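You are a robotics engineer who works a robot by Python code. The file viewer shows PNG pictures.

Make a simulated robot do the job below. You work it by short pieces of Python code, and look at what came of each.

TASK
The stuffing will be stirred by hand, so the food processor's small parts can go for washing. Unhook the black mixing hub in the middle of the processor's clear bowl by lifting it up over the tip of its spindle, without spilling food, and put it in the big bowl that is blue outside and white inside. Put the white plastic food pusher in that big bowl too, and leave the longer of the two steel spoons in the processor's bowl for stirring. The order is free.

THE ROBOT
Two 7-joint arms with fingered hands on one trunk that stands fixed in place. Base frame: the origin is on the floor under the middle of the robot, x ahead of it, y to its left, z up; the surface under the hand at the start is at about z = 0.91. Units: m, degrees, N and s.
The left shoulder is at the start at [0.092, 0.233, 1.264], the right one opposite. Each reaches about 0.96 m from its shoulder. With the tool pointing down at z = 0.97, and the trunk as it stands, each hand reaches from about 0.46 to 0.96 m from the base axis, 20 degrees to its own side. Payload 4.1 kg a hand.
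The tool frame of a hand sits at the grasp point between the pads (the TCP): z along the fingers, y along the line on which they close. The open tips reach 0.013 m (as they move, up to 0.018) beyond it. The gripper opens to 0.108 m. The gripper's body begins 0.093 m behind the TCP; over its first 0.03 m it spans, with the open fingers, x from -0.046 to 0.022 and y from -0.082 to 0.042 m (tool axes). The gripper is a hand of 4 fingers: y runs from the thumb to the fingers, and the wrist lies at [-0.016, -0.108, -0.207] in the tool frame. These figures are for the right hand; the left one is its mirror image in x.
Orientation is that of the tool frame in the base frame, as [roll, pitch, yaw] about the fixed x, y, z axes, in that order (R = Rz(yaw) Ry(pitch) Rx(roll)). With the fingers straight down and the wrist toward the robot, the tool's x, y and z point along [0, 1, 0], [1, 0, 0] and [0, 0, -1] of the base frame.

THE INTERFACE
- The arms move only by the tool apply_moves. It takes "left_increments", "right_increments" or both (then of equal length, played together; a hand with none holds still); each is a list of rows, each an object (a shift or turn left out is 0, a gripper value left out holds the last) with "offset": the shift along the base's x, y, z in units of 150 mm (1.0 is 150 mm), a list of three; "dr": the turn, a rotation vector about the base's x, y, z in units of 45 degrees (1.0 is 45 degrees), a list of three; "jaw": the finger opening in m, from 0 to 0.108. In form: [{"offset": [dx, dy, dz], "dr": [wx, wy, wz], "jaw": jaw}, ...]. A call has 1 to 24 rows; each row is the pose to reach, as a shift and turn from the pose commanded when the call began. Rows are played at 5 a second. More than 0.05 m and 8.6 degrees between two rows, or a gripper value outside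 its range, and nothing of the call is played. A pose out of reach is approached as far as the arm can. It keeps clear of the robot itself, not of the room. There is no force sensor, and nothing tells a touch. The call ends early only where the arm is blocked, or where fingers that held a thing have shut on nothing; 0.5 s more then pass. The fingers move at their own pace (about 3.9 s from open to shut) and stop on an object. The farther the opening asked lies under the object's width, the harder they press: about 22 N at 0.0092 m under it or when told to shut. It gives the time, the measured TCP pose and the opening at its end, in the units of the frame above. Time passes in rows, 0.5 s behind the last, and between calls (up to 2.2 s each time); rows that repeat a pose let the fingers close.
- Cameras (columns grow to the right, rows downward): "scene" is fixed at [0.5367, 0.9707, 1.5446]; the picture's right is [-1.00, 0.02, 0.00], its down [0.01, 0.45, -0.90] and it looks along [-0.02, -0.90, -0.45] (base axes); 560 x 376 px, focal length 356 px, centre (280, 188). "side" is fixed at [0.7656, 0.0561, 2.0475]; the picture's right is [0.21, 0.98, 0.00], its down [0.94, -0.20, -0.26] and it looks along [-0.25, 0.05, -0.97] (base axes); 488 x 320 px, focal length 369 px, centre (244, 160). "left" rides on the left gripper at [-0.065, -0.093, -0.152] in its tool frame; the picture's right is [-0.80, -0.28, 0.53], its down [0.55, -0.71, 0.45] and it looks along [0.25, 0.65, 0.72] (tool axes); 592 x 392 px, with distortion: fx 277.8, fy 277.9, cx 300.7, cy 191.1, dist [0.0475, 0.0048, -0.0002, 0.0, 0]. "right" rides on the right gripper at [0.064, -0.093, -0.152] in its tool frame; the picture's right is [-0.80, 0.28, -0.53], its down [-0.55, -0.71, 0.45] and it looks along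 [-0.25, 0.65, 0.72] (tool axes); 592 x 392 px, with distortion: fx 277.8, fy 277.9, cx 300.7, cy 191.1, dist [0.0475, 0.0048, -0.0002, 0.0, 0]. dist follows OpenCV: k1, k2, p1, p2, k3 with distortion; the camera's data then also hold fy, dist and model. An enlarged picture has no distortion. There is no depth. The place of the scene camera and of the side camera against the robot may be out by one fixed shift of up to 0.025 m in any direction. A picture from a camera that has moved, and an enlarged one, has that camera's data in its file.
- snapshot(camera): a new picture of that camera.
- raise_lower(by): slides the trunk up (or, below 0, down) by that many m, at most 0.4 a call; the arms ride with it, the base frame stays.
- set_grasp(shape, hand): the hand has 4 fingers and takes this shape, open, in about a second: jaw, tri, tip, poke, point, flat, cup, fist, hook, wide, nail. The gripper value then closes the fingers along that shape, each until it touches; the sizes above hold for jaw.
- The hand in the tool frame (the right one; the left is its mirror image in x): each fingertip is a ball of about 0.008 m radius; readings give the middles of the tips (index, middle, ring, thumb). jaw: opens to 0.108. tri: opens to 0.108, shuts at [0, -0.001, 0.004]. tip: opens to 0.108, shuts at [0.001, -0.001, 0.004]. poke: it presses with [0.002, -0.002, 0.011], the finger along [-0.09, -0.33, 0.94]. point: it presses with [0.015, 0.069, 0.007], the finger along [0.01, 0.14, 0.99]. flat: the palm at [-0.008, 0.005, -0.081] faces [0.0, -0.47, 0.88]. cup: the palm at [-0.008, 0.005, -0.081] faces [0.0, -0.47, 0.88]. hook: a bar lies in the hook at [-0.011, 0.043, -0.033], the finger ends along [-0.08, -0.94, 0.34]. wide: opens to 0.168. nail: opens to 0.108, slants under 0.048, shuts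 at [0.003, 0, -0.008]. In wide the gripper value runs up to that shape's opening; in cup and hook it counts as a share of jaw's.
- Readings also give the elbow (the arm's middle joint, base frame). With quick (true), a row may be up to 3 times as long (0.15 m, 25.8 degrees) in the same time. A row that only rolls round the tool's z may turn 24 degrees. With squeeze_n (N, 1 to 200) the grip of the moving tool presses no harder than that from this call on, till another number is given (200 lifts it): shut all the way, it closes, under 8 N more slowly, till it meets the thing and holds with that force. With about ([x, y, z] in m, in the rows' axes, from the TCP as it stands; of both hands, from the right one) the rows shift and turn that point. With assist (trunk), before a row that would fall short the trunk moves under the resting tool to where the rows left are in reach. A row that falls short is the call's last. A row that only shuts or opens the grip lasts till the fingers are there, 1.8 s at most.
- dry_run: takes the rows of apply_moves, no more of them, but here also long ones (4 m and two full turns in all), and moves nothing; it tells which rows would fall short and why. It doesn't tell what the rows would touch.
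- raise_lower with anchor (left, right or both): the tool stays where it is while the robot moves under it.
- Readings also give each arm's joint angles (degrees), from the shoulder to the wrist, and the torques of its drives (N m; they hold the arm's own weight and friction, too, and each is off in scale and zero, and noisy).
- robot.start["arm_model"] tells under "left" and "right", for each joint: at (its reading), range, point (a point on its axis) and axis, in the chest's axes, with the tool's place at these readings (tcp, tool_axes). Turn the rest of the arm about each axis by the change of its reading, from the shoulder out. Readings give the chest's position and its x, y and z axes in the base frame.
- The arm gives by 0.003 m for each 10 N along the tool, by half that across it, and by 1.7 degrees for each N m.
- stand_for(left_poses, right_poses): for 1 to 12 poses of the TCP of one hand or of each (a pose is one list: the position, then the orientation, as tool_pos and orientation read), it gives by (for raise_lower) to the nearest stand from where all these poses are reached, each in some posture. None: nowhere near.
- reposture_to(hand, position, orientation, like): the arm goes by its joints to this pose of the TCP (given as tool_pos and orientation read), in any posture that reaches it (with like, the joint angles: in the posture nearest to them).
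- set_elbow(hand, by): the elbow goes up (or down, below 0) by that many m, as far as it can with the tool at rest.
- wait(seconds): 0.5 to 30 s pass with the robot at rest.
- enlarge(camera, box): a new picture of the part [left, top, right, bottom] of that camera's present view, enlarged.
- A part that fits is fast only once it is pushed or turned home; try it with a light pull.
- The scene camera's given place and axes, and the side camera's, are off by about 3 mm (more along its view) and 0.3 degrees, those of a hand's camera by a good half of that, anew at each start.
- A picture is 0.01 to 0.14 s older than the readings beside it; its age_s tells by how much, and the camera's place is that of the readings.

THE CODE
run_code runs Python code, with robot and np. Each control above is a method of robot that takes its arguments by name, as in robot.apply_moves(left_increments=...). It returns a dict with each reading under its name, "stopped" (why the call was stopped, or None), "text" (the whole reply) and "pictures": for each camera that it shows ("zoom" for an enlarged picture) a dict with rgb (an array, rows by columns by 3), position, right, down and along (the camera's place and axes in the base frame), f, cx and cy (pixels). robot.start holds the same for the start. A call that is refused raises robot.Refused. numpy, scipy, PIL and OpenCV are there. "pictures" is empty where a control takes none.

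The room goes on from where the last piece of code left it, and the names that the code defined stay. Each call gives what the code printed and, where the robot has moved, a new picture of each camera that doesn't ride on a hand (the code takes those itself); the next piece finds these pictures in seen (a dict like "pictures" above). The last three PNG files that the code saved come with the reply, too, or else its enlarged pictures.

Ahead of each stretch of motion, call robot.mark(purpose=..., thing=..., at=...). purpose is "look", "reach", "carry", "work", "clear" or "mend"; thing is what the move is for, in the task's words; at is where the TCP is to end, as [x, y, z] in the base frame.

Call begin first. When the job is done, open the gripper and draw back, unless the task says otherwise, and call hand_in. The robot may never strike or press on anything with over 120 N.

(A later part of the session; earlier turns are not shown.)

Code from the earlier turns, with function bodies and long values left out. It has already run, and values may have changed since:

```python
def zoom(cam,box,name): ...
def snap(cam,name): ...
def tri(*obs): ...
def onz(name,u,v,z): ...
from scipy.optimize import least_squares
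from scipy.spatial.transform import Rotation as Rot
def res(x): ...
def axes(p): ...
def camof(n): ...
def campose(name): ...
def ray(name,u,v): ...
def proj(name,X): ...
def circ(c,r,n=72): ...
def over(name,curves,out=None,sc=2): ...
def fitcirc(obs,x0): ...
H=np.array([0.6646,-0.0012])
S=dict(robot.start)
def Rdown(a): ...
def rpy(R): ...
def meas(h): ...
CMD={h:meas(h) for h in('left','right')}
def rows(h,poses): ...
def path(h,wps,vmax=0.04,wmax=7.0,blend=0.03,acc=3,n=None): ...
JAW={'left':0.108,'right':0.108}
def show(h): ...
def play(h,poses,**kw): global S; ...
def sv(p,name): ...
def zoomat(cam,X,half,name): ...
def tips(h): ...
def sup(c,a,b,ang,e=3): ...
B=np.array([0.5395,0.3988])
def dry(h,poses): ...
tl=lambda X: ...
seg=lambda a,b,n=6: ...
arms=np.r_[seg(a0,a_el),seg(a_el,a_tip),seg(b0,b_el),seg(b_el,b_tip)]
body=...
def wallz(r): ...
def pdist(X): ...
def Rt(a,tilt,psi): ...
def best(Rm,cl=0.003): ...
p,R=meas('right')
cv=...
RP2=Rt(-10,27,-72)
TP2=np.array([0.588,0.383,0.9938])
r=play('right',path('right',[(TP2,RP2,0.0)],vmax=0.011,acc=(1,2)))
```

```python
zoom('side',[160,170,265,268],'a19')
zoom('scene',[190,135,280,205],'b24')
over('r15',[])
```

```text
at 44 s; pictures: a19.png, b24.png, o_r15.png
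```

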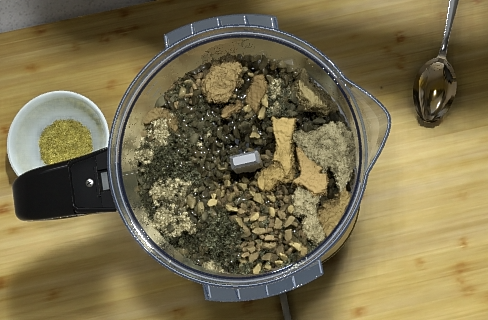

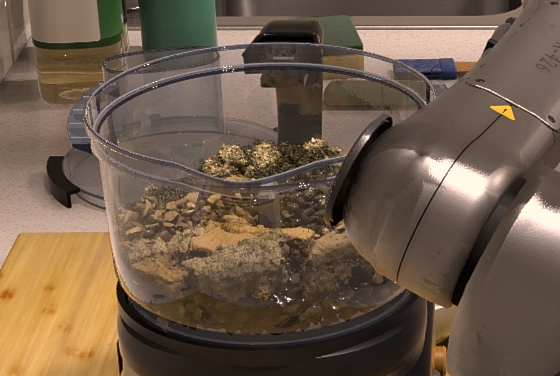

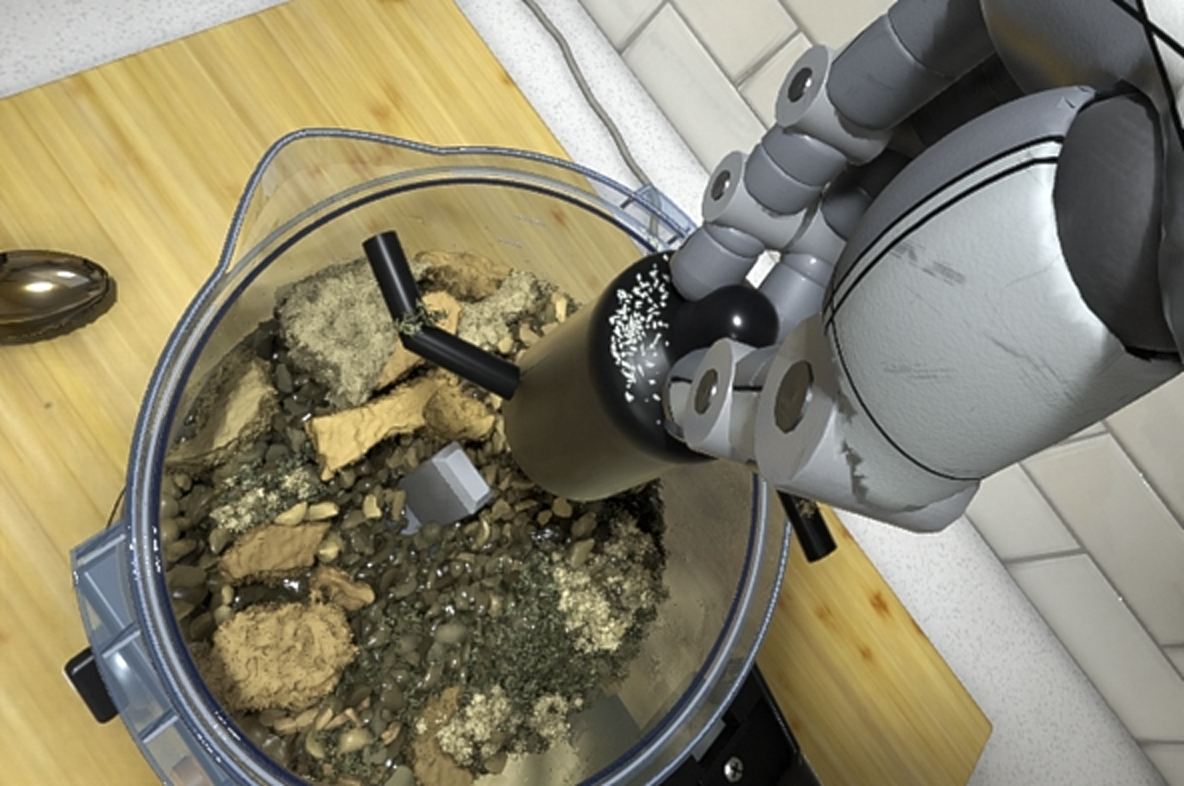

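```python
print('spindle top',tri(('a19',245,158),('r15',232,238),('r17',357,254)))
print('bread',tri(('a19',273,123),('r15',163,238)),tri(('a19',296,120),('r15',155,210)),tri(('a19',222,80),('r15',142,325),('r17',330,363)))
print('grey bread',tri(('a19',327,150),('r15',168,160)),'herb',tri(('a19',175,205),('r15',298,297)))
# local check of l14 / r18 against board marks
print('marks',onz('l14',276,13,0.931),onz('l14',361,89,0.931),onz('r18',360,311,0.931),'ref (0.6048,0.1248) (0.5633,0.1527)')
e=np.array([0.4769,0.2397]);t=np.array([0.6476,0.1586]);u=(t-e)/np.linalg.norm(t-e);nrm=np.array([-u[1],u[0]])
def onplane(name,px,py):
    c,d=ray(name,px,py);k=((e-c[:2])@nrm)/(d[:2]@nrm);X=c+k*d;return round((X[:2]-e)@u,4),round(X[2],4)
print('l14',[onplane('l14',*q) for q in[(507,366),(450,330),(400,293),(350,252),(300,211),(250,171),(215,143),(198,134),(76,68)]])
print('r18',[onplane('r18',*q) for q in[(160,391),(200,353),(250,309),(300,262),(328,235),(421,150)]])
print('a8',[onplane('a8',*q) for q in[(272,23),(259,85),(245,155),(232,220),(218,286)]])
print('b6',[onplane('b6',*q) for q in[(340,197),(375,205),(410,218),(116,152)]])
print('end',tri(('l14',507,366),('a8',272,23),('l7',331,361)),'neck',tri(('l14',198,134),('a8',218,288),('l7',244,40),('r18',328,235),('b6',338,198)))
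```

```text
spindle top (array([ 6.6390e-01, -1.0000e-03,  1.1163e+00]), [0.0006, 0.0006, 0.0005])
bread (array([0.6381, 0.0251, 1.0879]), [0.0004, 0.0004]) (array([0.6411, 0.0431, 1.0982]), [0.0001, 0.0001]) (array([ 0.5996, -0.0067,  1.1084]), [0.0002, 0.0007, 0.0009])
grey bread (array([0.6678, 0.0646, 1.0935]), [0.0026, 0.0026]) herb (array([ 0.6847, -0.0632,  1.0935]), [0.0016, 0.0016])
marks [0.6053 0.1263 0.931 ] [0.5634 0.1543 0.931 ] [0.5631 0.1521 0.931 ] ref (0.6048,0.1248) (0.5633,0.1527)
l14 [(np.float64(0.0024), np.float64(0.9289)), (np.float64(0.024), np.float64(0.9287)), (np.float64(0.0431), np.float64(0.9309)), (np.float64(0.0623), np.float64(0.935)), (np.float64(0.0822), np.float64(0.9392)), (np.float64(0.103), np.float64(0.9431)), (np.float64(0.1181), np.float64(0.9459)), (np.float64(0.1267), np.float64(0.9452)), (np.float64(0.1933), np.float64(0.9406))]
r18 [(np.float64(0.0267), np.float64(0.9309)), (np.float64(0.0494), np.float64(0.9346)), (np.float64(0.077), np.float64(0.9345)), (np.float64(0.1079), np.float64(0.9388)), (np.float64(0.1262), np.float64(0.9422)), (np.float64(0.1887), np.float64(0.9473))]
a8 [(np.float64(-0.0097), np.float64(0.9001)), (np.float64(0.0225), np.float64(0.9061)), (np.float64(0.0601), np.float64(0.9211)), (np.float64(0.0936), np.float64(0.9345)), (np.float64(0.1246), np.float64(0.9383))]
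b6 [(np.float64(0.1257), np.float64(0.9491)), (np.float64(0.1162), np.float64(0.9497)), (np.float64(0.1067), np.float64(0.9489)), (np.float64(0.1887), np.float64(0.943))]
end (array([0.4768, 0.2395, 0.9308]), [0.0013, 0.0009, 0.0005]) neck (array([0.5912, 0.1848, 0.9463]), [0.0011, 0.0005, 0.0005, 0.0007, 0.0015])
at 44 s; pictures: none, as the robot has not moved
```

```python
AM=robot.start['arm_model']['right']
def fk(q):
    Cp=np.array(S['chest position']);CA=np.array(S['chest axes']).T
    Rr=np.eye(3);tt=np.zeros(3);pts=[];axs=[]
    for i in range(7):
        p=np.array(AM['point'][i]);a=np.array(AM['axis'][i])
        pts.append(Cp+CA@(Rr@p+tt));axs.append(CA@Rr@a)
        Ri=Rot.from_rotvec(a*np.radians(q[i]-AM['at'][i])).as_matrix()
        tt=Rr@(p-Ri@p)+tt;Rr=Rr@Ri
    return np.array(pts),np.array(axs),Cp+CA@(Rr@np.array(AM['tcp'])+tt),Rot.from_matrix(CA@Rr@np.array(AM['tool_axes']).T)
q=np.array(S['right_joint angles']);pts,axs,tp,tR=fk(q);print(pts.round(3),axs[5].round(3),tp,rpy(tR))
def ring(c,a,r):
    u=np.cross(a,[0,0,1.]);u/=np.linalg.norm(u);v=np.cross(a,u);t=np.linspace(0,2*np.pi,50)
    return c+r*(np.outer(np.cos(t),u)+np.outer(np.sin(t),v))
zoom('side',[170,80,370,212],'a20');zoom('scene',[190,100,400,260],'b25')
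cv=[np.array([pts[3],pts[5],pts[6],tp]),ring(pts[5]+0.07*axs[5],axs[5],0.04),ring(pts[5]-0.07*axs[5],axs[5],0.04)]
over('a20',cv);over('b25',cv)
```

```text
[[ 0.067 -0.162  1.244]
 [ 0.089 -0.229  1.266]
 [ 0.191 -0.177  1.257]
 [ 0.415 -0.028  1.236]
 [ 0.481  0.06   1.23 ]
 [ 0.501  0.291  1.198]
 [ 0.527  0.306  1.152]] [-0.868  0.305 -0.392] [0.58109614 0.38247545 0.99759885] [-166.68118936  -23.98795382   77.26355363]
at 44 s; pictures: b25.png, o_a20.png, o_b25.png
```

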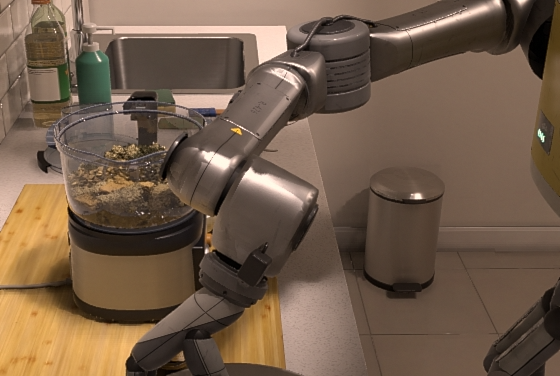

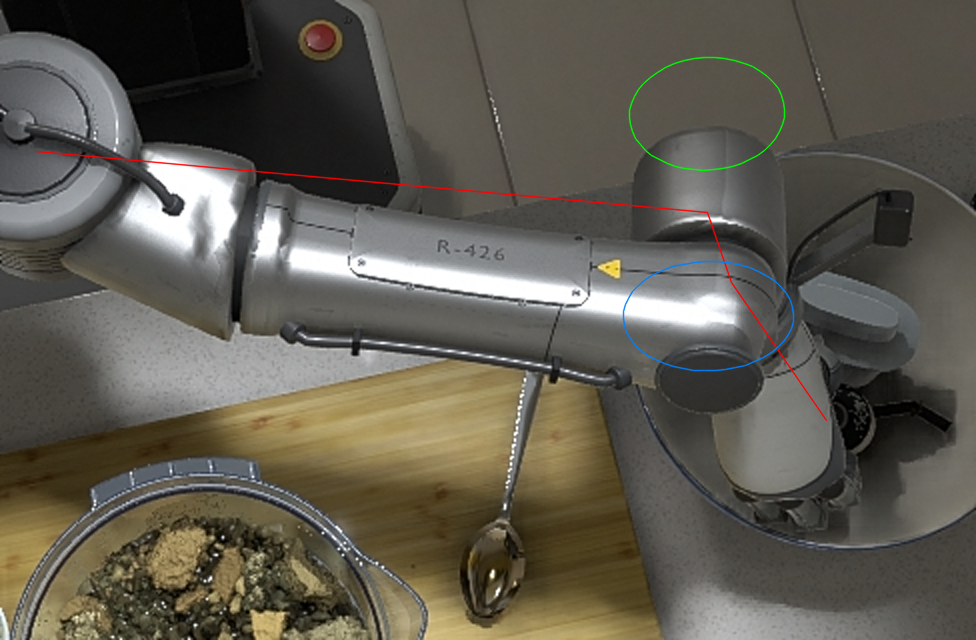

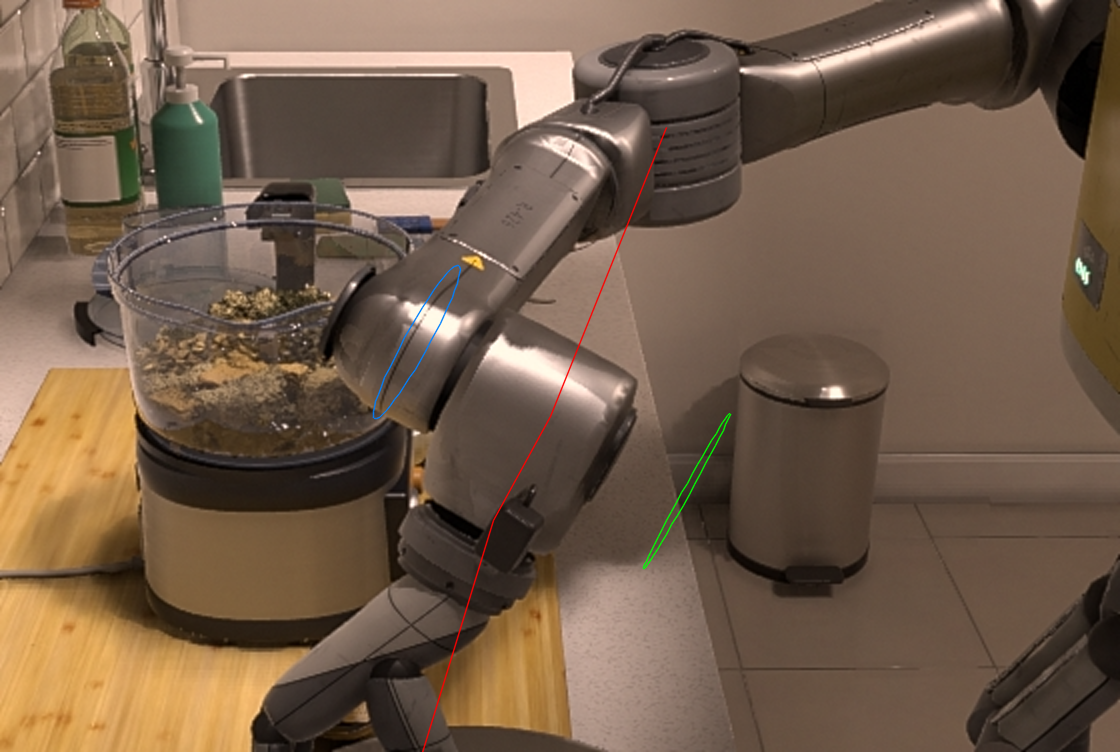

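```python
lo,hi=np.array(AM['range']).T
def ik(p,R,q0,ez=None):
    def r(q):
        pts,axs,tp,tR=fk(q);o=list((tp-p)*100)+list((tR*R.inv()).as_rotvec()*20)+list((q-q0)*0.0005)
        if ez is not None:o.append((pts[3][2]-ez)*10)
        return o
    s=least_squares(r,np.clip(q0,lo+1,hi-1),bounds=(lo,hi));return s.x,s.cost
def procd(X):
    def cyl(c,r,z0,z1):
        dx=np.linalg.norm(X[:,:2]-c,axis=1)-r;dz=np.maximum(z0-X[:,2],X[:,2]-z1)
        return np.hypot(np.maximum(dx,0),np.maximum(dz,0))+np.minimum(np.maximum(dx,dz),0)
    return np.min([cyl(H,0.098,0.9,1.167),cyl(H+[-0.07,0],0.042,0.9,1.16),cyl(H+[-0.09,0.035],0.015,1.14,1.16),cyl(H+[0,0.09],0.026,1.11,1.16)],0)
def armclear(q):
    pts,axs,tp,tR=fk(q);c=pts[5]-0.067*axs[5]
    return [round(float(x),3) for x in(procd(seg(pts[4],c,12)).min()-0.046,procd(seg(c,pts[5],4)).min()-0.045,procd(seg(pts[5],pts[6]+0.3*(pts[6]-pts[5]),4)).min()-0.04,procd(pts[3:4]).min()-0.08)]
e=np.array([0.4768,0.2395]);SA=-25.5;u=np.array([np.cos(np.radians(SA)),np.sin(np.radians(SA))])
GS=np.r_[e+0.088*u,0.9455]
for tilt in(0,12,18,24):
    for ez in(1.15,1.22,1.3,1.38):
        qq,c=ik(GS,Rt(64.5,tilt,154.5),np.array([90,30,-80,90,-100,50,-150.]),ez);print(tilt,ez,qq.round(),round(c,3),armclear(qq),fk(qq)[0][3].round(2))
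```

```text
0 1.15 [  72.   16.  -65.   78. -114.   57. -171.] 0.0 [-0.052, -0.034, 0.026, 0.13] [ 0.46 -0.23  1.15]
0 1.22 [  83.   19.  -81.   78. -103.   44. -165.] 0.0 [-0.044, -0.031, 0.026, 0.124] [ 0.47 -0.22  1.22]
0 1.3 [  97.   19. -101.   77.  -87.   28. -163.] 0.0 [-0.037, -0.03, 0.026, 0.141] [ 0.47 -0.2   1.3 ]
0 1.38 [ 108.   15. -120.   79.  -63.   13. -172.] 0.029 [-0.037, -0.033, 0.027, 0.171] [ 0.46 -0.16  1.36]
12 1.15 [  73.   14.  -65.   84. -129.   63. -165.] 0.0 [-0.02, 0.015, 0.066, 0.121] [ 0.46 -0.22  1.15]
12 1.22 [  84.   17.  -79.   84. -121.   53. -156.] 0.0 [-0.008, 0.022, 0.066, 0.114] [ 0.47 -0.21  1.22]
12 1.3 [  97.   17.  -95.   83. -112.   39. -146.] 0.0 [0.013, 0.032, 0.066, 0.134] [ 0.47 -0.18  1.3 ]
12 1.38 [ 113.   11. -115.   82. -103.   22. -135.] 0.0 [0.04, 0.044, 0.066, 0.184] [ 0.44 -0.12  1.38]
18 1.15 [  73.   13.  -65.   87. -136.   66. -163.] 0.0 [-0.004, 0.037, 0.086, 0.116] [ 0.46 -0.21  1.15]
18 1.22 [  84.   16.  -78.   86. -128.   57. -153.] 0.0 [0.007, 0.048, 0.086, 0.108] [ 0.47 -0.2   1.22]
18 1.3 [  98.   15.  -94.   85. -121.   45. -141.] 0.0 [0.031, 0.061, 0.086, 0.13] [ 0.47 -0.17  1.3 ]
18 1.38 [ 113.   10. -112.   84. -115.   30. -126.] 0.0 [0.064, 0.076, 0.086, 0.183] [ 0.44 -0.11  1.38]
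24 1.15 [  74.   12.  -66.   89. -142.   70. -161.] 0.0 [0.011, 0.06, 0.104, 0.111] [ 0.46 -0.2   1.15]
24 1.22 [  85.   14.  -79.   88. -135.   62. -150.] 0.0 [0.019, 0.072, 0.104, 0.102] [ 0.47 -0.19  1.22]
24 1.3 [  98.   13.  -94.   87. -128.   51. -137.] 0.0 [0.047, 0.086, 0.104, 0.125] [ 0.47 -0.16  1.3 ]
24 1.38 [ 114.    8. -111.   86. -122.   37. -121.] 0.0 [0.084, 0.101, 0.104, 0.182] [ 0.43 -0.1   1.38]
at 44 s; pictures: none, as the robot has not moved
```

```python
for up in(0.15,):
  for tilt in(12,16,20):
    for ez in(1.25,1.32,1.39,1.46):
        sv_=S['chest position'];S['chest position']=list(np.array(sv_)+[0,0,up])
        qq,c=ik(GS,Rt(64.5,tilt,154.5),np.array([80,20,-80,80,-110,40,-150.]),ez);print(up,tilt,ez,qq.round(),round(c,3),armclear(qq),fk(qq)[0][3].round(2));S['chest position']=sv_
for tilt in (0,10):
    Rl=Rt(-115.5,tilt,154.5);Rp=Rt(-60,36,30)
    dry('left',[(GS+[0,0,0.14],Rl),(GS,Rl),(GS+[-0.02,0,0.15],Rl),([0.56,0.08,1.28],Rp),([0.62,0.02,1.26],Rp),([0.62,0.015,1.14],Rp)])
AM=robot.start['arm_model']['left'];lo,hi=np.array(AM['range']).T
for ez in(1.15,1.25,1.35,1.45):
    qq,c=ik(GS,Rt(-115.5,5,154.5),np.array([70,80,-50,100,80,-50,-30.]),ez);print('L',ez,qq.round(),round(c,3),fk(qq)[0][3].round(2),fk(qq)[1][5].round(2))
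AM=robot.start['arm_model']['right']
```

```text
0.15 12 1.25 [  67.   10.  -79.   73. -135.   46. -162.] 0.0 [-0.004, 0.017, 0.066, 0.14] [ 0.44 -0.2   1.25]
0.15 12 1.32 [  80.    9.  -95.   72. -128.   36. -147.] 0.0 [0.015, 0.031, 0.066, 0.148] [ 0.46 -0.17  1.32]
0.15 12 1.39 [  93.    4. -113.   71. -124.   25. -128.] 0.0 [0.045, 0.052, 0.066, 0.183] [ 0.45 -0.11  1.39]
0.15 12 1.46 [ 114.  -16. -140.   76. -162.   16.  -51.] 0.003 [0.119, 0.061, 0.066, 0.263] [0.38 0.02 1.46]
0.15 16 1.25 [  67.    9.  -79.   75. -141.   49. -158.] 0.0 [0.009, 0.035, 0.08, 0.138] [ 0.44 -0.19  1.25]
0.15 16 1.32 [  80.    8.  -95.   74. -135.   40. -143.] 0.0 [0.029, 0.051, 0.08, 0.146] [ 0.46 -0.16  1.32]
0.15 16 1.39 [  94.    3. -113.   73. -131.   30. -124.] 0.0 [0.06, 0.071, 0.08, 0.183] [ 0.45 -0.11  1.39]
0.15 16 1.46 [ 115.  -17. -140.   76. -155.   18.  -58.] 0.003 [0.129, 0.075, 0.08, 0.267] [0.37 0.03 1.46]
0.15 20 1.25 [  68.    9.  -80.   76. -146.   52. -156.] 0.0 [0.022, 0.052, 0.092, 0.135] [ 0.44 -0.19  1.25]
0.15 20 1.32 [  80.    7.  -95.   75. -140.   44. -140.] 0.0 [0.041, 0.07, 0.092, 0.144] [ 0.45 -0.16  1.32]
0.15 20 1.39 [  94.    1. -112.   74. -136.   34. -120.] 0.0 [0.073, 0.087, 0.092, 0.182] [ 0.45 -0.1   1.39]
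0.15 20 1.46 [ 116.  -19. -140.   76. -149.   21.  -64.] 0.004 [0.14, 0.089, 0.092, 0.27] [0.37 0.04 1.45]
left hand would fall short: row 1, 2, 3, 4, 5, 6 (row 1: the arm would meet the other arm; short by 0.227 m and 41.0 degrees; another posture of the arm reaches the last pose; with assist the robot looks for a place from which the rows are in reach)
left hand would fall short: row 1, 2, 3, 4, 5, 6 (row 1: the arm would meet the other arm; short by 0.226 m and 41.0 degrees; another posture of the arm reaches the last pose; with assist the robot looks for a place from which the rows are in reach)
L 1.15 [ 51.  58. -47. 107. 107. -76. -66.] 0.0 [0.33 0.52 1.15] [-0.73 -0.46  0.51]
L 1.25 [ 70.  65. -75. 107. 121. -60. -73.] 0.001 [0.35 0.52 1.25] [-0.63 -0.55  0.55]
L 1.35 [  94.   62. -108.  103.  143.  -46.  -90.] 0.001 [0.38 0.47 1.35] [-0.39 -0.7   0.6 ]
L 1.45 [ 106.   55. -126.   99.  164.  -42. -107.] 0.136 [0.4  0.42 1.4 ] [-0.12 -0.79  0.6 ]
at 44 s; pictures: scene, side
```

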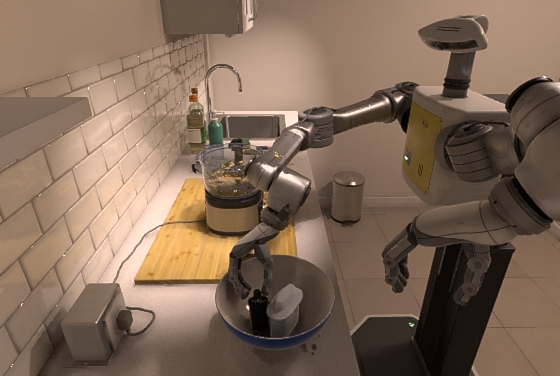

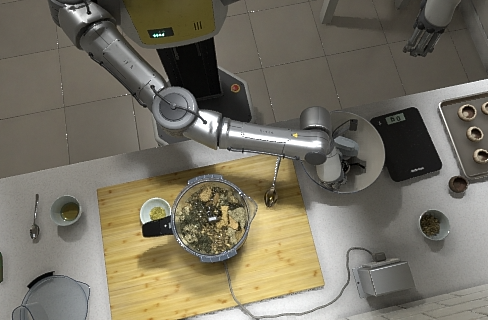

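```python
RPARK=np.array([0.50,-0.24,1.27]);Rk=Rt(-5,27,-74)
pp=path('right',[(TP2+[0.004,-0.03,0.07],Rt(-10,29,-73),0.035),([0.56,0.24,1.20],Rt(-8,29,-74),0.045),([0.51,0.02,1.27],Rk,0.055),(RPARK,Rk,0.06)],vmax=0.042,blend=0.05)
print(len(pp));r=dry('right',pp)
if 'every' in r['text']:
    robot.mark(purpose='clear',thing='black mixing hub',at=RPARK.tolist())
    play('right',pp)
snap('right','r21')
zoom('side',[278,107,408,197],'a21')
zoom('scene',[200,235,350,350],'b26')
Rl=Rt(-115.5,4,154.5)
for a in(-60,-80,-100):
    Rp=Rt(a,36,a+90);dry('left',[(GS+[0,0,0.14],Rl),(GS,Rl),(GS+[-0.02,0,0.15],Rl),([0.56,0.08,1.28],Rp),([0.63,0.03,1.26],Rp),([0.63,0.03,1.14],Rp)])
```

```text
21
every row is in reach
t 48.7 stopped None right [0.4972, -0.2421, 1.2722] [-169.6, -25.1, 82.7] w 0.0593
 tips [[0.0088, 0.0377, 0.0036], [-0.0101, 0.0359, 0.0041], [-0.0279, 0.038, -0.0001], [-0.0044, -0.0381, 0.0031]]
 q [83.9, 94.4, -56.4, 113.0, -71.9, 69.1, -123.7] tau [15.35, 5.85, 7.66, -4.55, 0.94, -0.67, 0.07] elbow [0.2029, -0.584, 1.3784]
every row is in reach
every row is in reach
every row is in reach
at 49 s; pictures: scene, side, r21.png, a21.png, b26.png
```

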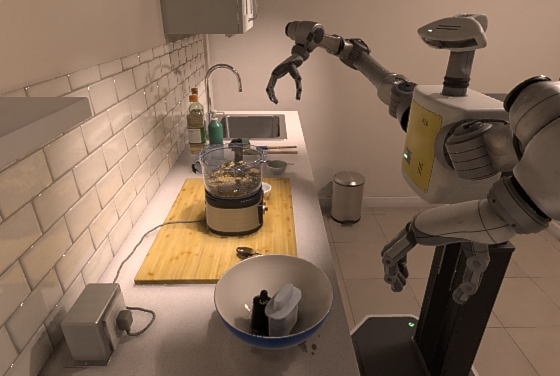

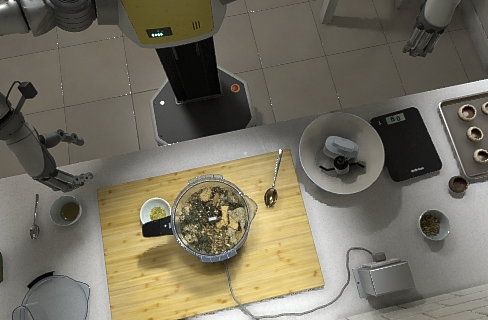

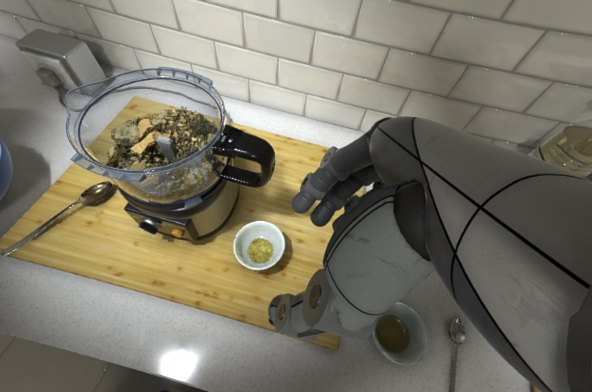

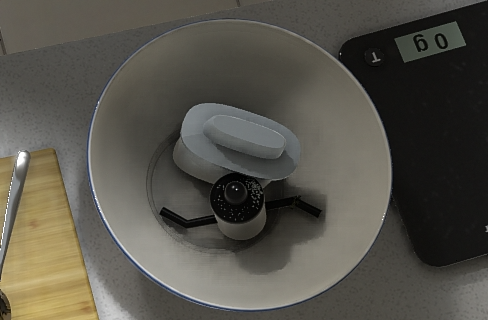

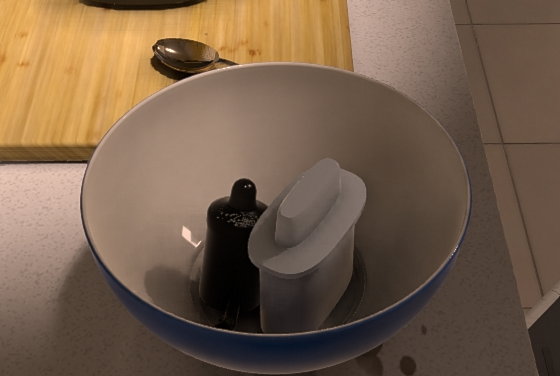

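```python
print(fitcirc({'a21':[(87,155),(392,175),(228,19),(250,311)],'b26':[(80,200),(471,200),(280,62)]},[0.54,0.398,1.01,0.124])[0])
zoom('right',[0,170,135,260],'r22')
CMD['left']=(CMD['left'][0]+[-0.003,-0.0002,0.0012],CMD['left'][1])
robot.mark(purpose='reach',thing='longer steel spoon',at=GS.round(4).tolist())
pp=path('left',[([0.535,0.215,1.11],Rt(-110,3,154.5),0.036),(GS+[0,0,0.04],Rl,0.03)],vmax=0.042,wmax=7.5,blend=0.05)
print(len(pp));r=dry('left',pp)
if 'every' in r['text']: play('left',pp)
zoomat('left',GS,85,'l15')
zoomat('right',GS+[0,0,0.02],42,'r23')
zoomat('scene',GS+[0,0,0.06],55,'b27')
prof=[(0,0.931),(0.02,0.931),(0.045,0.934),(0.065,0.937),(0.082,0.940),(0.10,0.944),(0.12,0.9465),(0.127,0.9463),(0.189,0.9433)]
SP=np.array([np.r_[e+s_*u,z] for s_,z in prof])
cv=[SP]+[t[None] for t in tips('left')]+[np.array([[0.6048,0.1248,0.931]]),np.array([[0.5633,0.1527,0.931]])]
over('l15',cv);over('r23',cv);over('b27',cv)
```

```text
[0.5432 0.3958 1.011  0.1243]
17
every row is in reach
t 53.2 stopped None left [0.5569, 0.1983, 0.9879] [179.7, -3.9, -25.3] w 0.0307
 tips [[-0.009, 0.023, 0.0052], [0.0097, 0.0229, 0.004], [0.0266, 0.0246, 0.0005], [0.0008, -0.0243, 0.003]]
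 q [66.8, 66.1, -64.8, 108.7, 119.9, -66.8, -68.2] tau [18.76, 8.27, 10.85, -0.06, -0.08, 0.16, 0.06] elbow [0.347, 0.5213, 1.2497]
at 53 s; pictures: scene, side, o_l15.png, o_r23.png, o_b27.png
```

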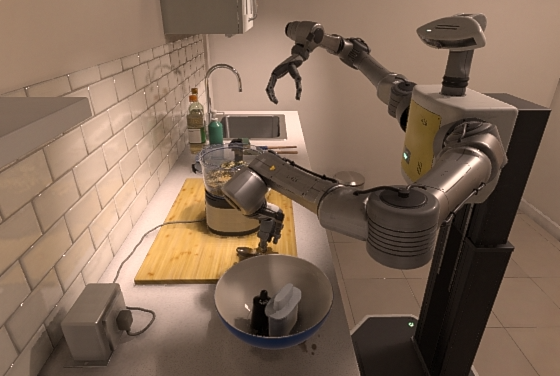

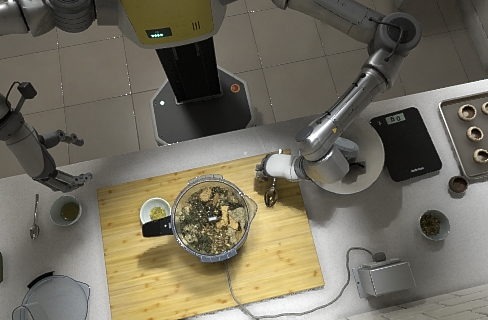

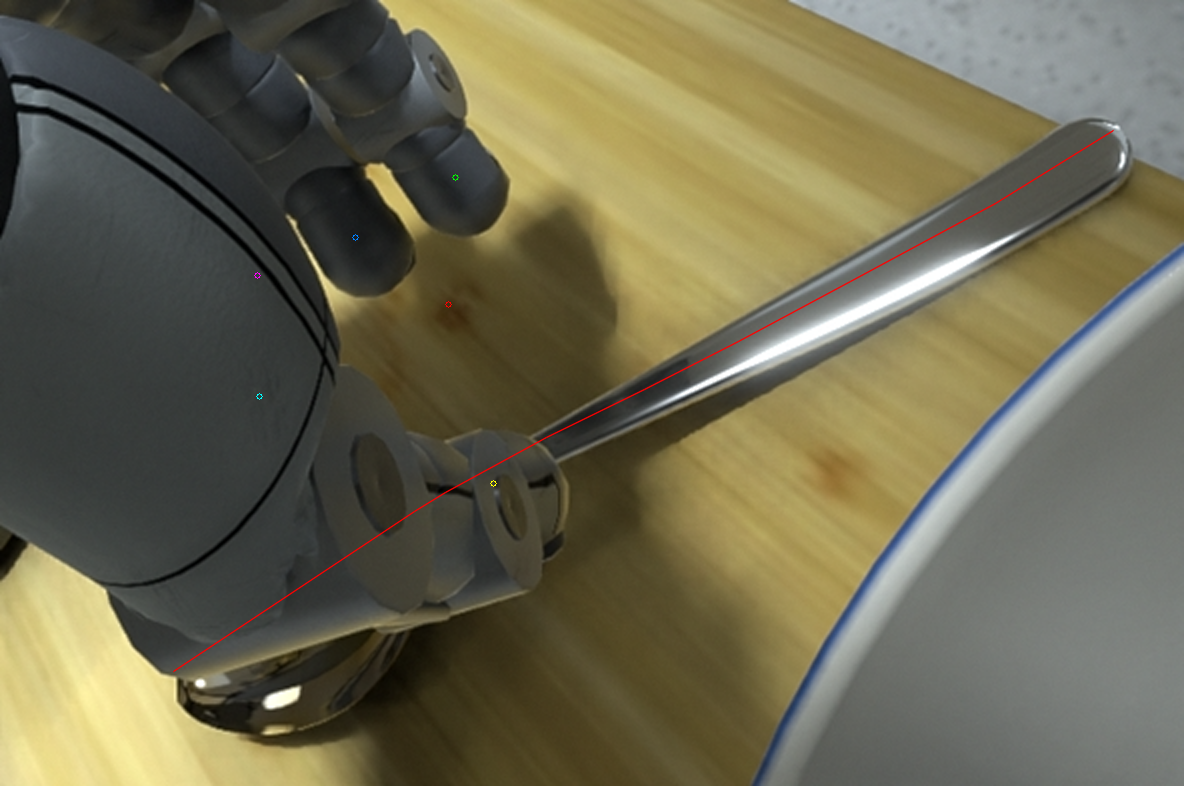

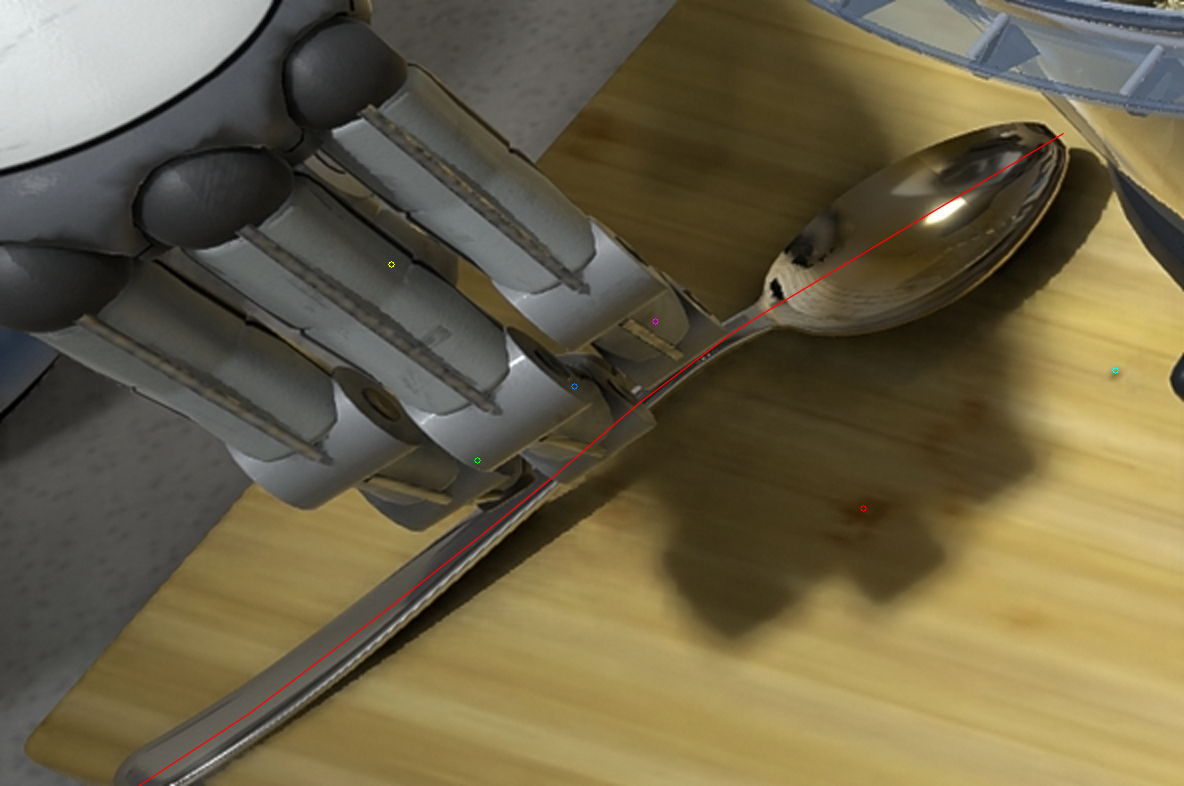

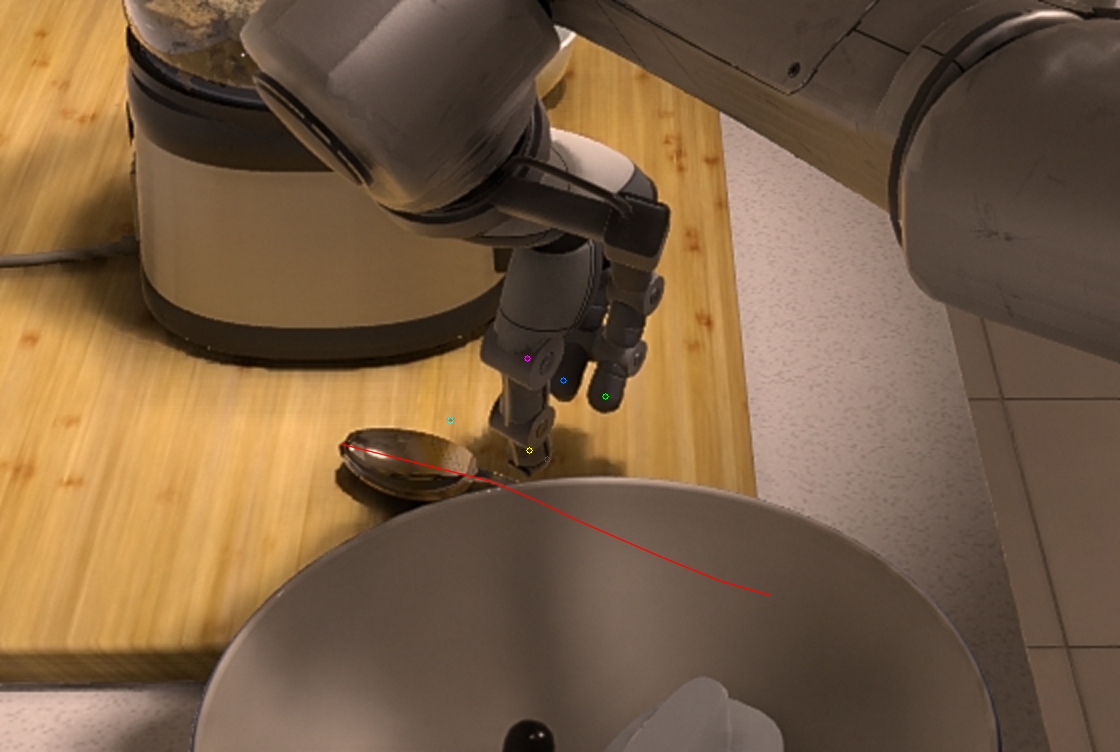

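```python
G=CMD['left'][0]+[-0.0005,0.0025,-0.0418]
robot.mark(purpose='reach',thing='longer steel spoon',at=[0.556,0.2008,0.946])
pp=path('left',[(G,Rl,0.022)],vmax=0.016,acc=(1,2))+[(G,Rl,0.0)]
play('left',pp,squeeze_n=10)
zoomat('left',GS,85,'l16')
zoomat('right',GS+[0,0,0.01],42,'r24')
zoomat('scene',GS+[0,0,0.04],35,'b28')
```

```text
t 55.9 stopped None left [0.5552, 0.2044, 0.945] [179.7, -3.9, -25.3] w 0.0
 tips [[-0.0094, 0.0044, 0.0042], [0.0101, 0.004, 0.003], [0.0274, 0.0009, 0.0003], [-0.0016, -0.0048, 0.0022]]
 q [63.1, 64.6, -65.9, 107.6, 116.9, -64.7, -70.4] tau [18.37, 8.66, 10.7, 0.85, -0.03, 0.1, -0.02] elbow [0.3473, 0.5223, 1.2243]
at 56 s; pictures: scene, side, l16.png, r24.png, b28.png
```

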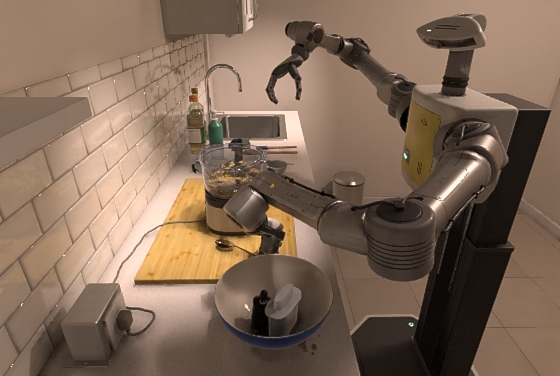

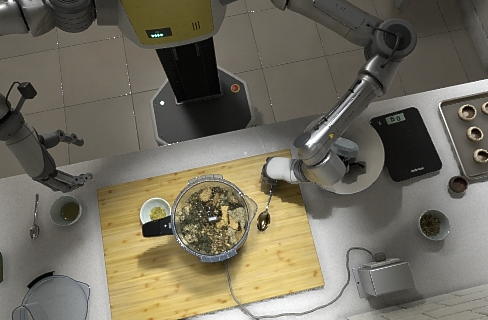

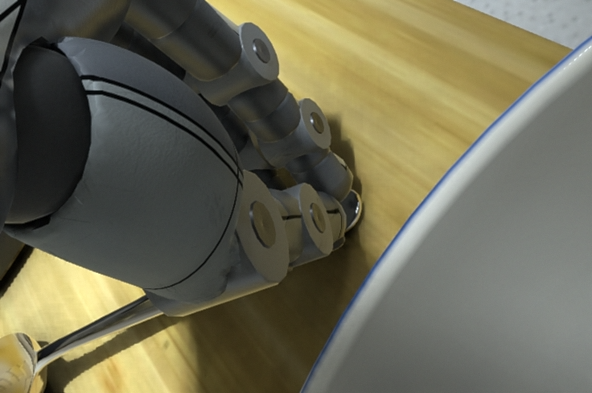

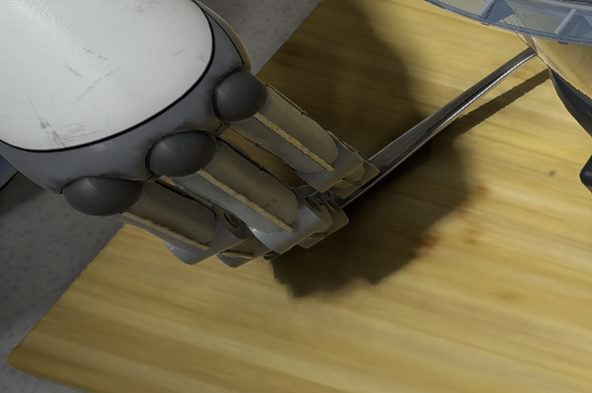

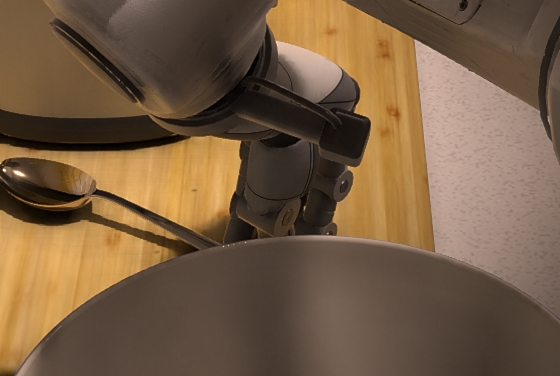

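```python
zoom('side',[205,160,325,240],'a22')
zoom('scene',[200,218,275,268],'b29')
snap('left','l17')
```

```text
at 56 s; pictures: a22.png, b29.png, l17.png
```

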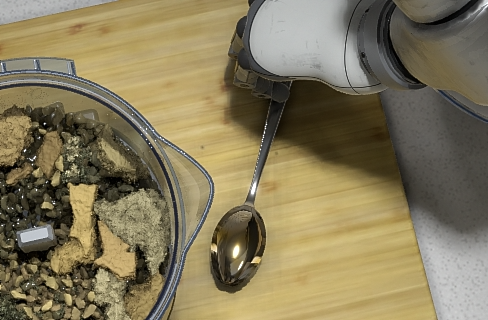

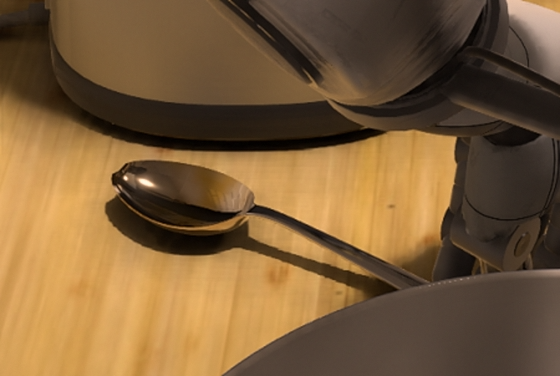

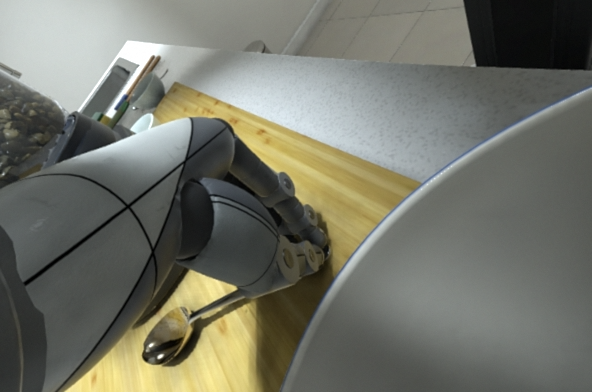

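```python
nk=tri(('a22',249,205),('b29',252,209),('l16',38,366),('l17',190,319));print('neck',nk)
tp_=tri(('a22',228,284),('b29',114,178),('l17',149,362));print('tip',tp_)
print('end',onz('l16',361,203,0.932))
print('fixed only',tri(('a22',249,205),('b29',252,209)),tri(('a22',228,284),('b29',114,178)))
zoom('left',[290,225,350,270],'l18')
print(S['text'])
```

```text
neck (array([0.657 , 0.1491, 0.9469]), [0.001, 0.0019, 0.002, 0.0004])
tip (array([0.7122, 0.1238, 0.9414]), [0.0043, 0.0028, 0.0066])
end [0.5465 0.2114 0.932 ]
fixed only (array([0.6562, 0.1479, 0.9469]), [0.0008, 0.0008]) (array([0.7105, 0.1205, 0.9425]), [0.0009, 0.0009])
time_s: 55.9
left_tool_pos: [0.5552, 0.2044, 0.945]
left_orientation: [179.7, -3.9, -25.3]
left_width: 0.0
left_shape: jaw
left_fingertips: [[-0.0094, 0.0044, 0.0042], [0.0101, 0.004, 0.003], [0.0274, 0.0009, 0.0003], [-0.0016, -0.0048, 0.0022]]
left_joint angles: [63.1, 64.6, -65.9, 107.6, 116.9, -64.7, -70.4]
left_joint torques: [18.37, 8.66, 10.7, 0.85, -0.03, 0.1, -0.02]
left_elbow: [0.3473, 0.5223, 1.2243]
right_tool_pos: [0.4989, -0.2418, 1.2716]
right_orientation: [-169.6, -25.1, 82.7]
right_width: 0.0593
right_shape: jaw
right_fingertips: [[0.0088, 0.0377, 0.0036], [-0.0101, 0.0359, 0.0041], [-0.0279, 0.038, -0.0001], [-0.0044, -0.0381, 0.0031]]
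right_joint angles: [84.8, 94.9, -57.6, 113.5, -71.7, 68.6, -123.7]
right_joint torques: [14.52, 5.29, 7.38, -4.82, 1.04, -0.76, 0.0]
right_elbow: [0.2025, -0.5856, 1.3809]
left joints allow a turn about the tool's z of: [140.0, -190.0]
trunk travel left (down, up): [-0.752, 0.188]
chest position: [0.0049, 0.0001, 1.2456]
chest axes: [[1.0, 0.0, -0.0037], [0.0, 1.0, 0.0003], [0.0037, -0.0003, 1.0]]
at 56 s; pictures: l18.png
```

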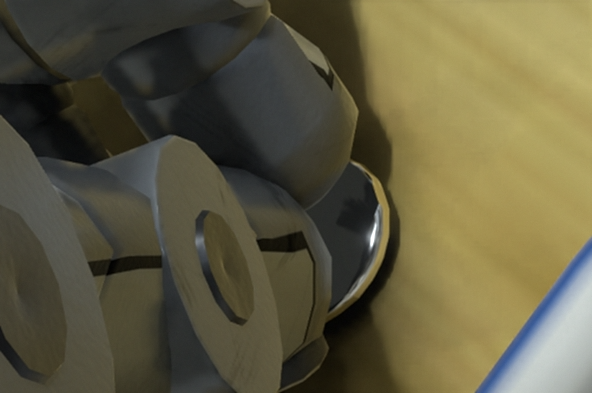

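```python
Rl2=Rt(-119,7,151)
M=np.array([0.583,0.191,0.985])
robot.mark(purpose='mend',thing='longer steel spoon',at=M.tolist())
pp=path('left',[(G+[0.003,-0.002,0.02],Rl,0.018),(M,Rl2,0.035)],vmax=0.018,acc=(1,1),blend=0.012)
play('left',pp)
r=robot.set_grasp(shape='nail',hand='left');S.update(r);show('left')
zoom('side',[205,140,335,240],'a23')
zoomat('right',M,60,'r25')
snap('left','l19')
```

```text
t 57.4 stopped None left [0.584, 0.1923, 0.985] [179.7, -6.8, -28.7] w 0.0268
 tips [[-0.0096, 0.023, 0.0043], [0.0085, 0.0235, 0.0043], [0.0277, 0.024, 0.0002], [0.0, -0.0226, 0.0024]]
 q [66.4, 62.5, -62.8, 103.7, 119.0, -69.3, -73.4] tau [19.37, 8.98, 10.51, 0.43, -0.15, 0.19, 0.09] elbow [0.3603, 0.5068, 1.2357]
t 58.4 stopped None left [0.5839, 0.1926, 0.9848] [179.7, -6.8, -28.7] w 0.1048
 tips [[-0.0018, 0.0597, 0.0042], [0.0097, -0.0031, -0.0482], [0.0269, -0.0082, -0.0573], [0.0068, -0.0601, 0.0018]]
 q [66.4, 62.5, -62.8, 103.8, 119.0, -69.2, -73.4] tau [20.03, 8.57, 10.83, 0.53, -0.12, 0.15, 0.1] elbow [0.3603, 0.5068, 1.2357]
at 58 s; pictures: scene, side, a23.png, r25.png, l19.png
```

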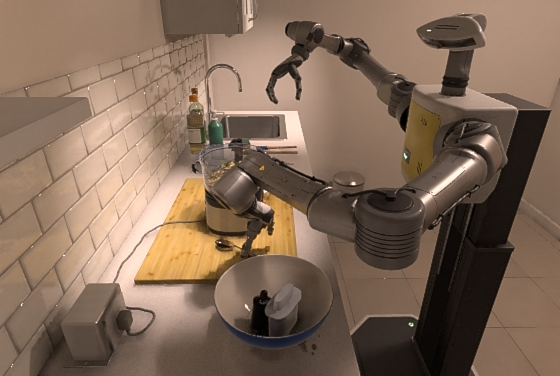

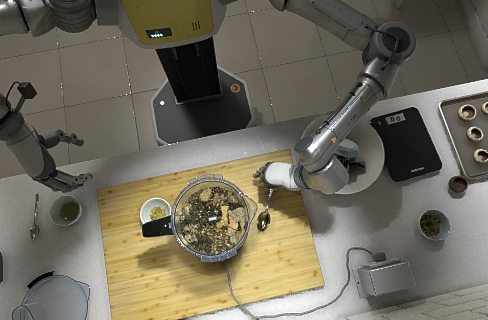

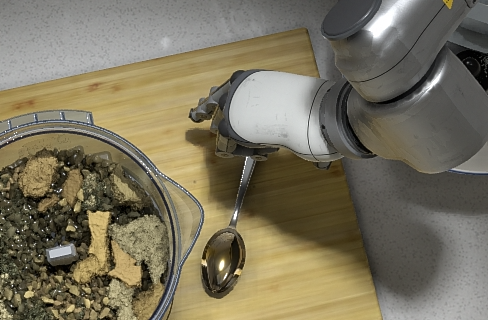

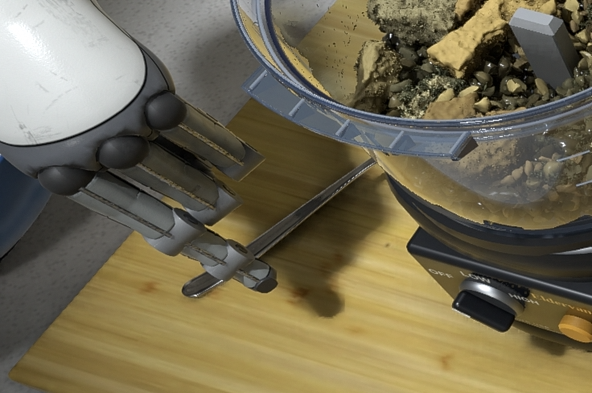

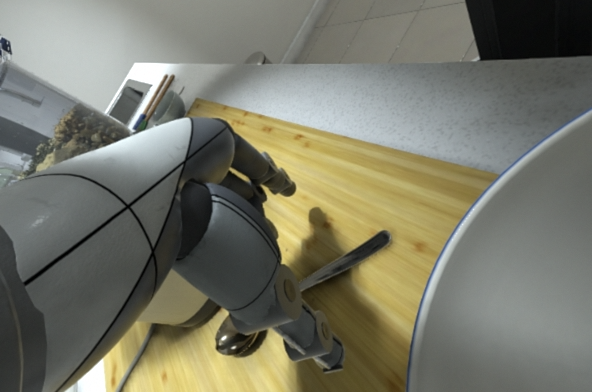

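```python
zoomat('left',[0.58,0.19,0.935],50,'l20')
en=tri(('r25',184,295),('l19',390,235));print(en,onz('r25',184,295,0.932),onz('l19',390,235,0.932))
zoom('scene',[200,218,275,268],'b30')
print('neck',tri(('a23',232,228),('b30',252,209)))
e2=en[0][:2];n2=np.array([0.6565,0.1483]);u2=(n2-e2)/np.linalg.norm(n2-e2);print(np.linalg.norm(n2-e2),np.degrees(np.arctan2(u2[1],u2[0])))
e2=n2-0.1268*u2
print('base edge',[np.linalg.norm(onz('b29',*q,0.933)[:2]-H).round(3) for q in[(250,148),(340,136),(150,142)]])
GP=np.r_[e2+0.078*u2,0.9395];print(GP)
HV=GP-Rl2.apply([-0.003,0,0])+[0,0,0.025]
robot.mark(purpose='mend',thing='longer steel spoon',at=GP.round(4).tolist())
JAW['left']=0.021
pp=path('left',[(HV,Rl2,0.021)],n=14,acc=3)
play('left',pp)
zoomat('left',GP+[0,0,0.015],60,'l21')
zoomat('right',GP+[0,0,0.03],42,'r26')
zoomat('scene',GP+[0,0,0.03],25,'b31')
```

```text
(array([0.5447, 0.2112, 0.93  ]), [0.0013, 0.0013]) [0.543  0.2096 0.932 ] [0.5461 0.212  0.932 ]
neck (array([0.6562, 0.1479, 0.9469]), [0.0008, 0.0008])
0.12827957748605193 -29.362619633018063
base edge [np.float64(0.089), np.float64(0.088), np.float64(0.092)]
[0.61396915 0.17222836 0.9395    ]
t 61.5 stopped None left [0.6171, 0.1715, 0.9651] [179.7, -6.7, -28.7] w 0.0214
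 tips [[-0.0017, 0.0184, -0.007], [0.0091, -0.0037, -0.0508], [0.0269, -0.0079, -0.0587], [0.0001, -0.0186, -0.0089]]
 q [67.7, 56.3, -64.4, 95.5, 117.8, -70.0, -75.7] tau [22.01, 7.78, 11.01, 0.56, -0.03, 0.1, 0.07] elbow [0.386, 0.4756, 1.2201]
at 62 s; pictures: scene, side, l21.png, r26.png, b31.png
```

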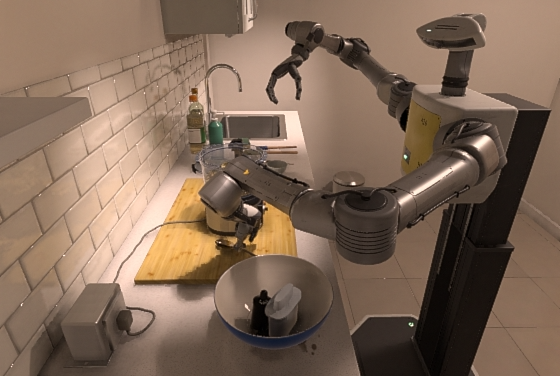

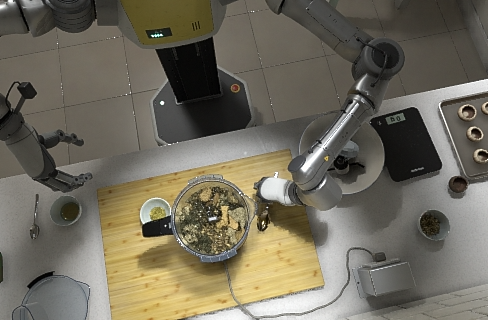

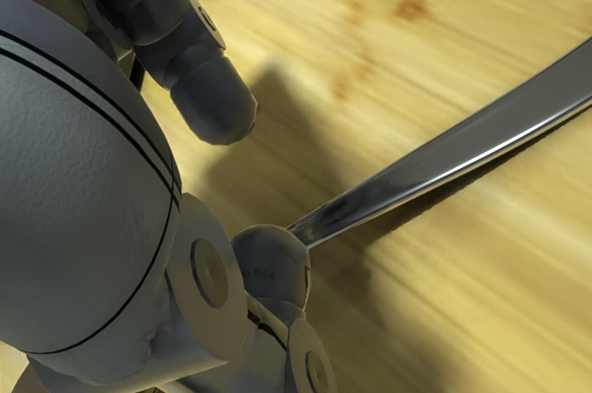

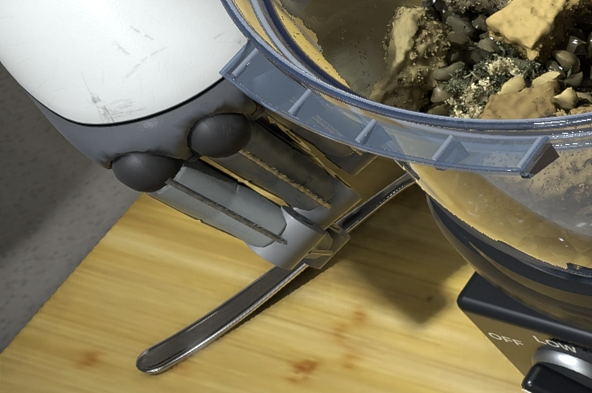

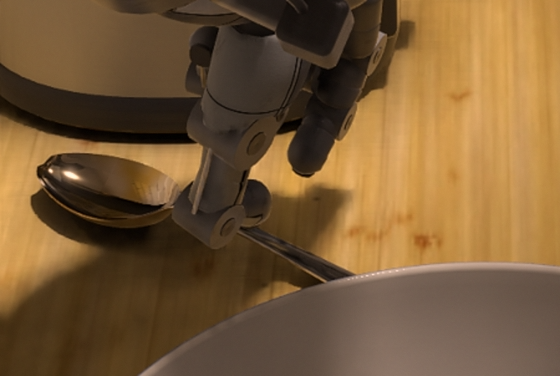

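```python
SP2=np.array([np.r_[e2+s_*u2,z] for s_,z in prof]);n_=np.array([-u2[1],u2[0]])
zs=lambda s_:np.interp(s_,*np.array(prof).T)
cv=[SP2]+[np.array([np.r_[e2+s_*u2+k*0.005*n_,zs(s_)] for k in(-1,1)]) for s_ in(0.04,0.06,0.08)]+[t[None] for t in tips('left')[[0,3]]]+[np.array([[0.5633,0.1527,0.931]])]
over('l21',cv)
zoomat('scene',GP+[0,0,0.025],12,'b32');over('b32',cv)
zoom('side',[235,170,300,214],'a24');over('a24',cv+[circ([*H,0.99],0.089),circ([*H,1.04],0.089)])
```

```text
at 62 s; pictures: o_b32.png, a24.png, o_a24.png
```

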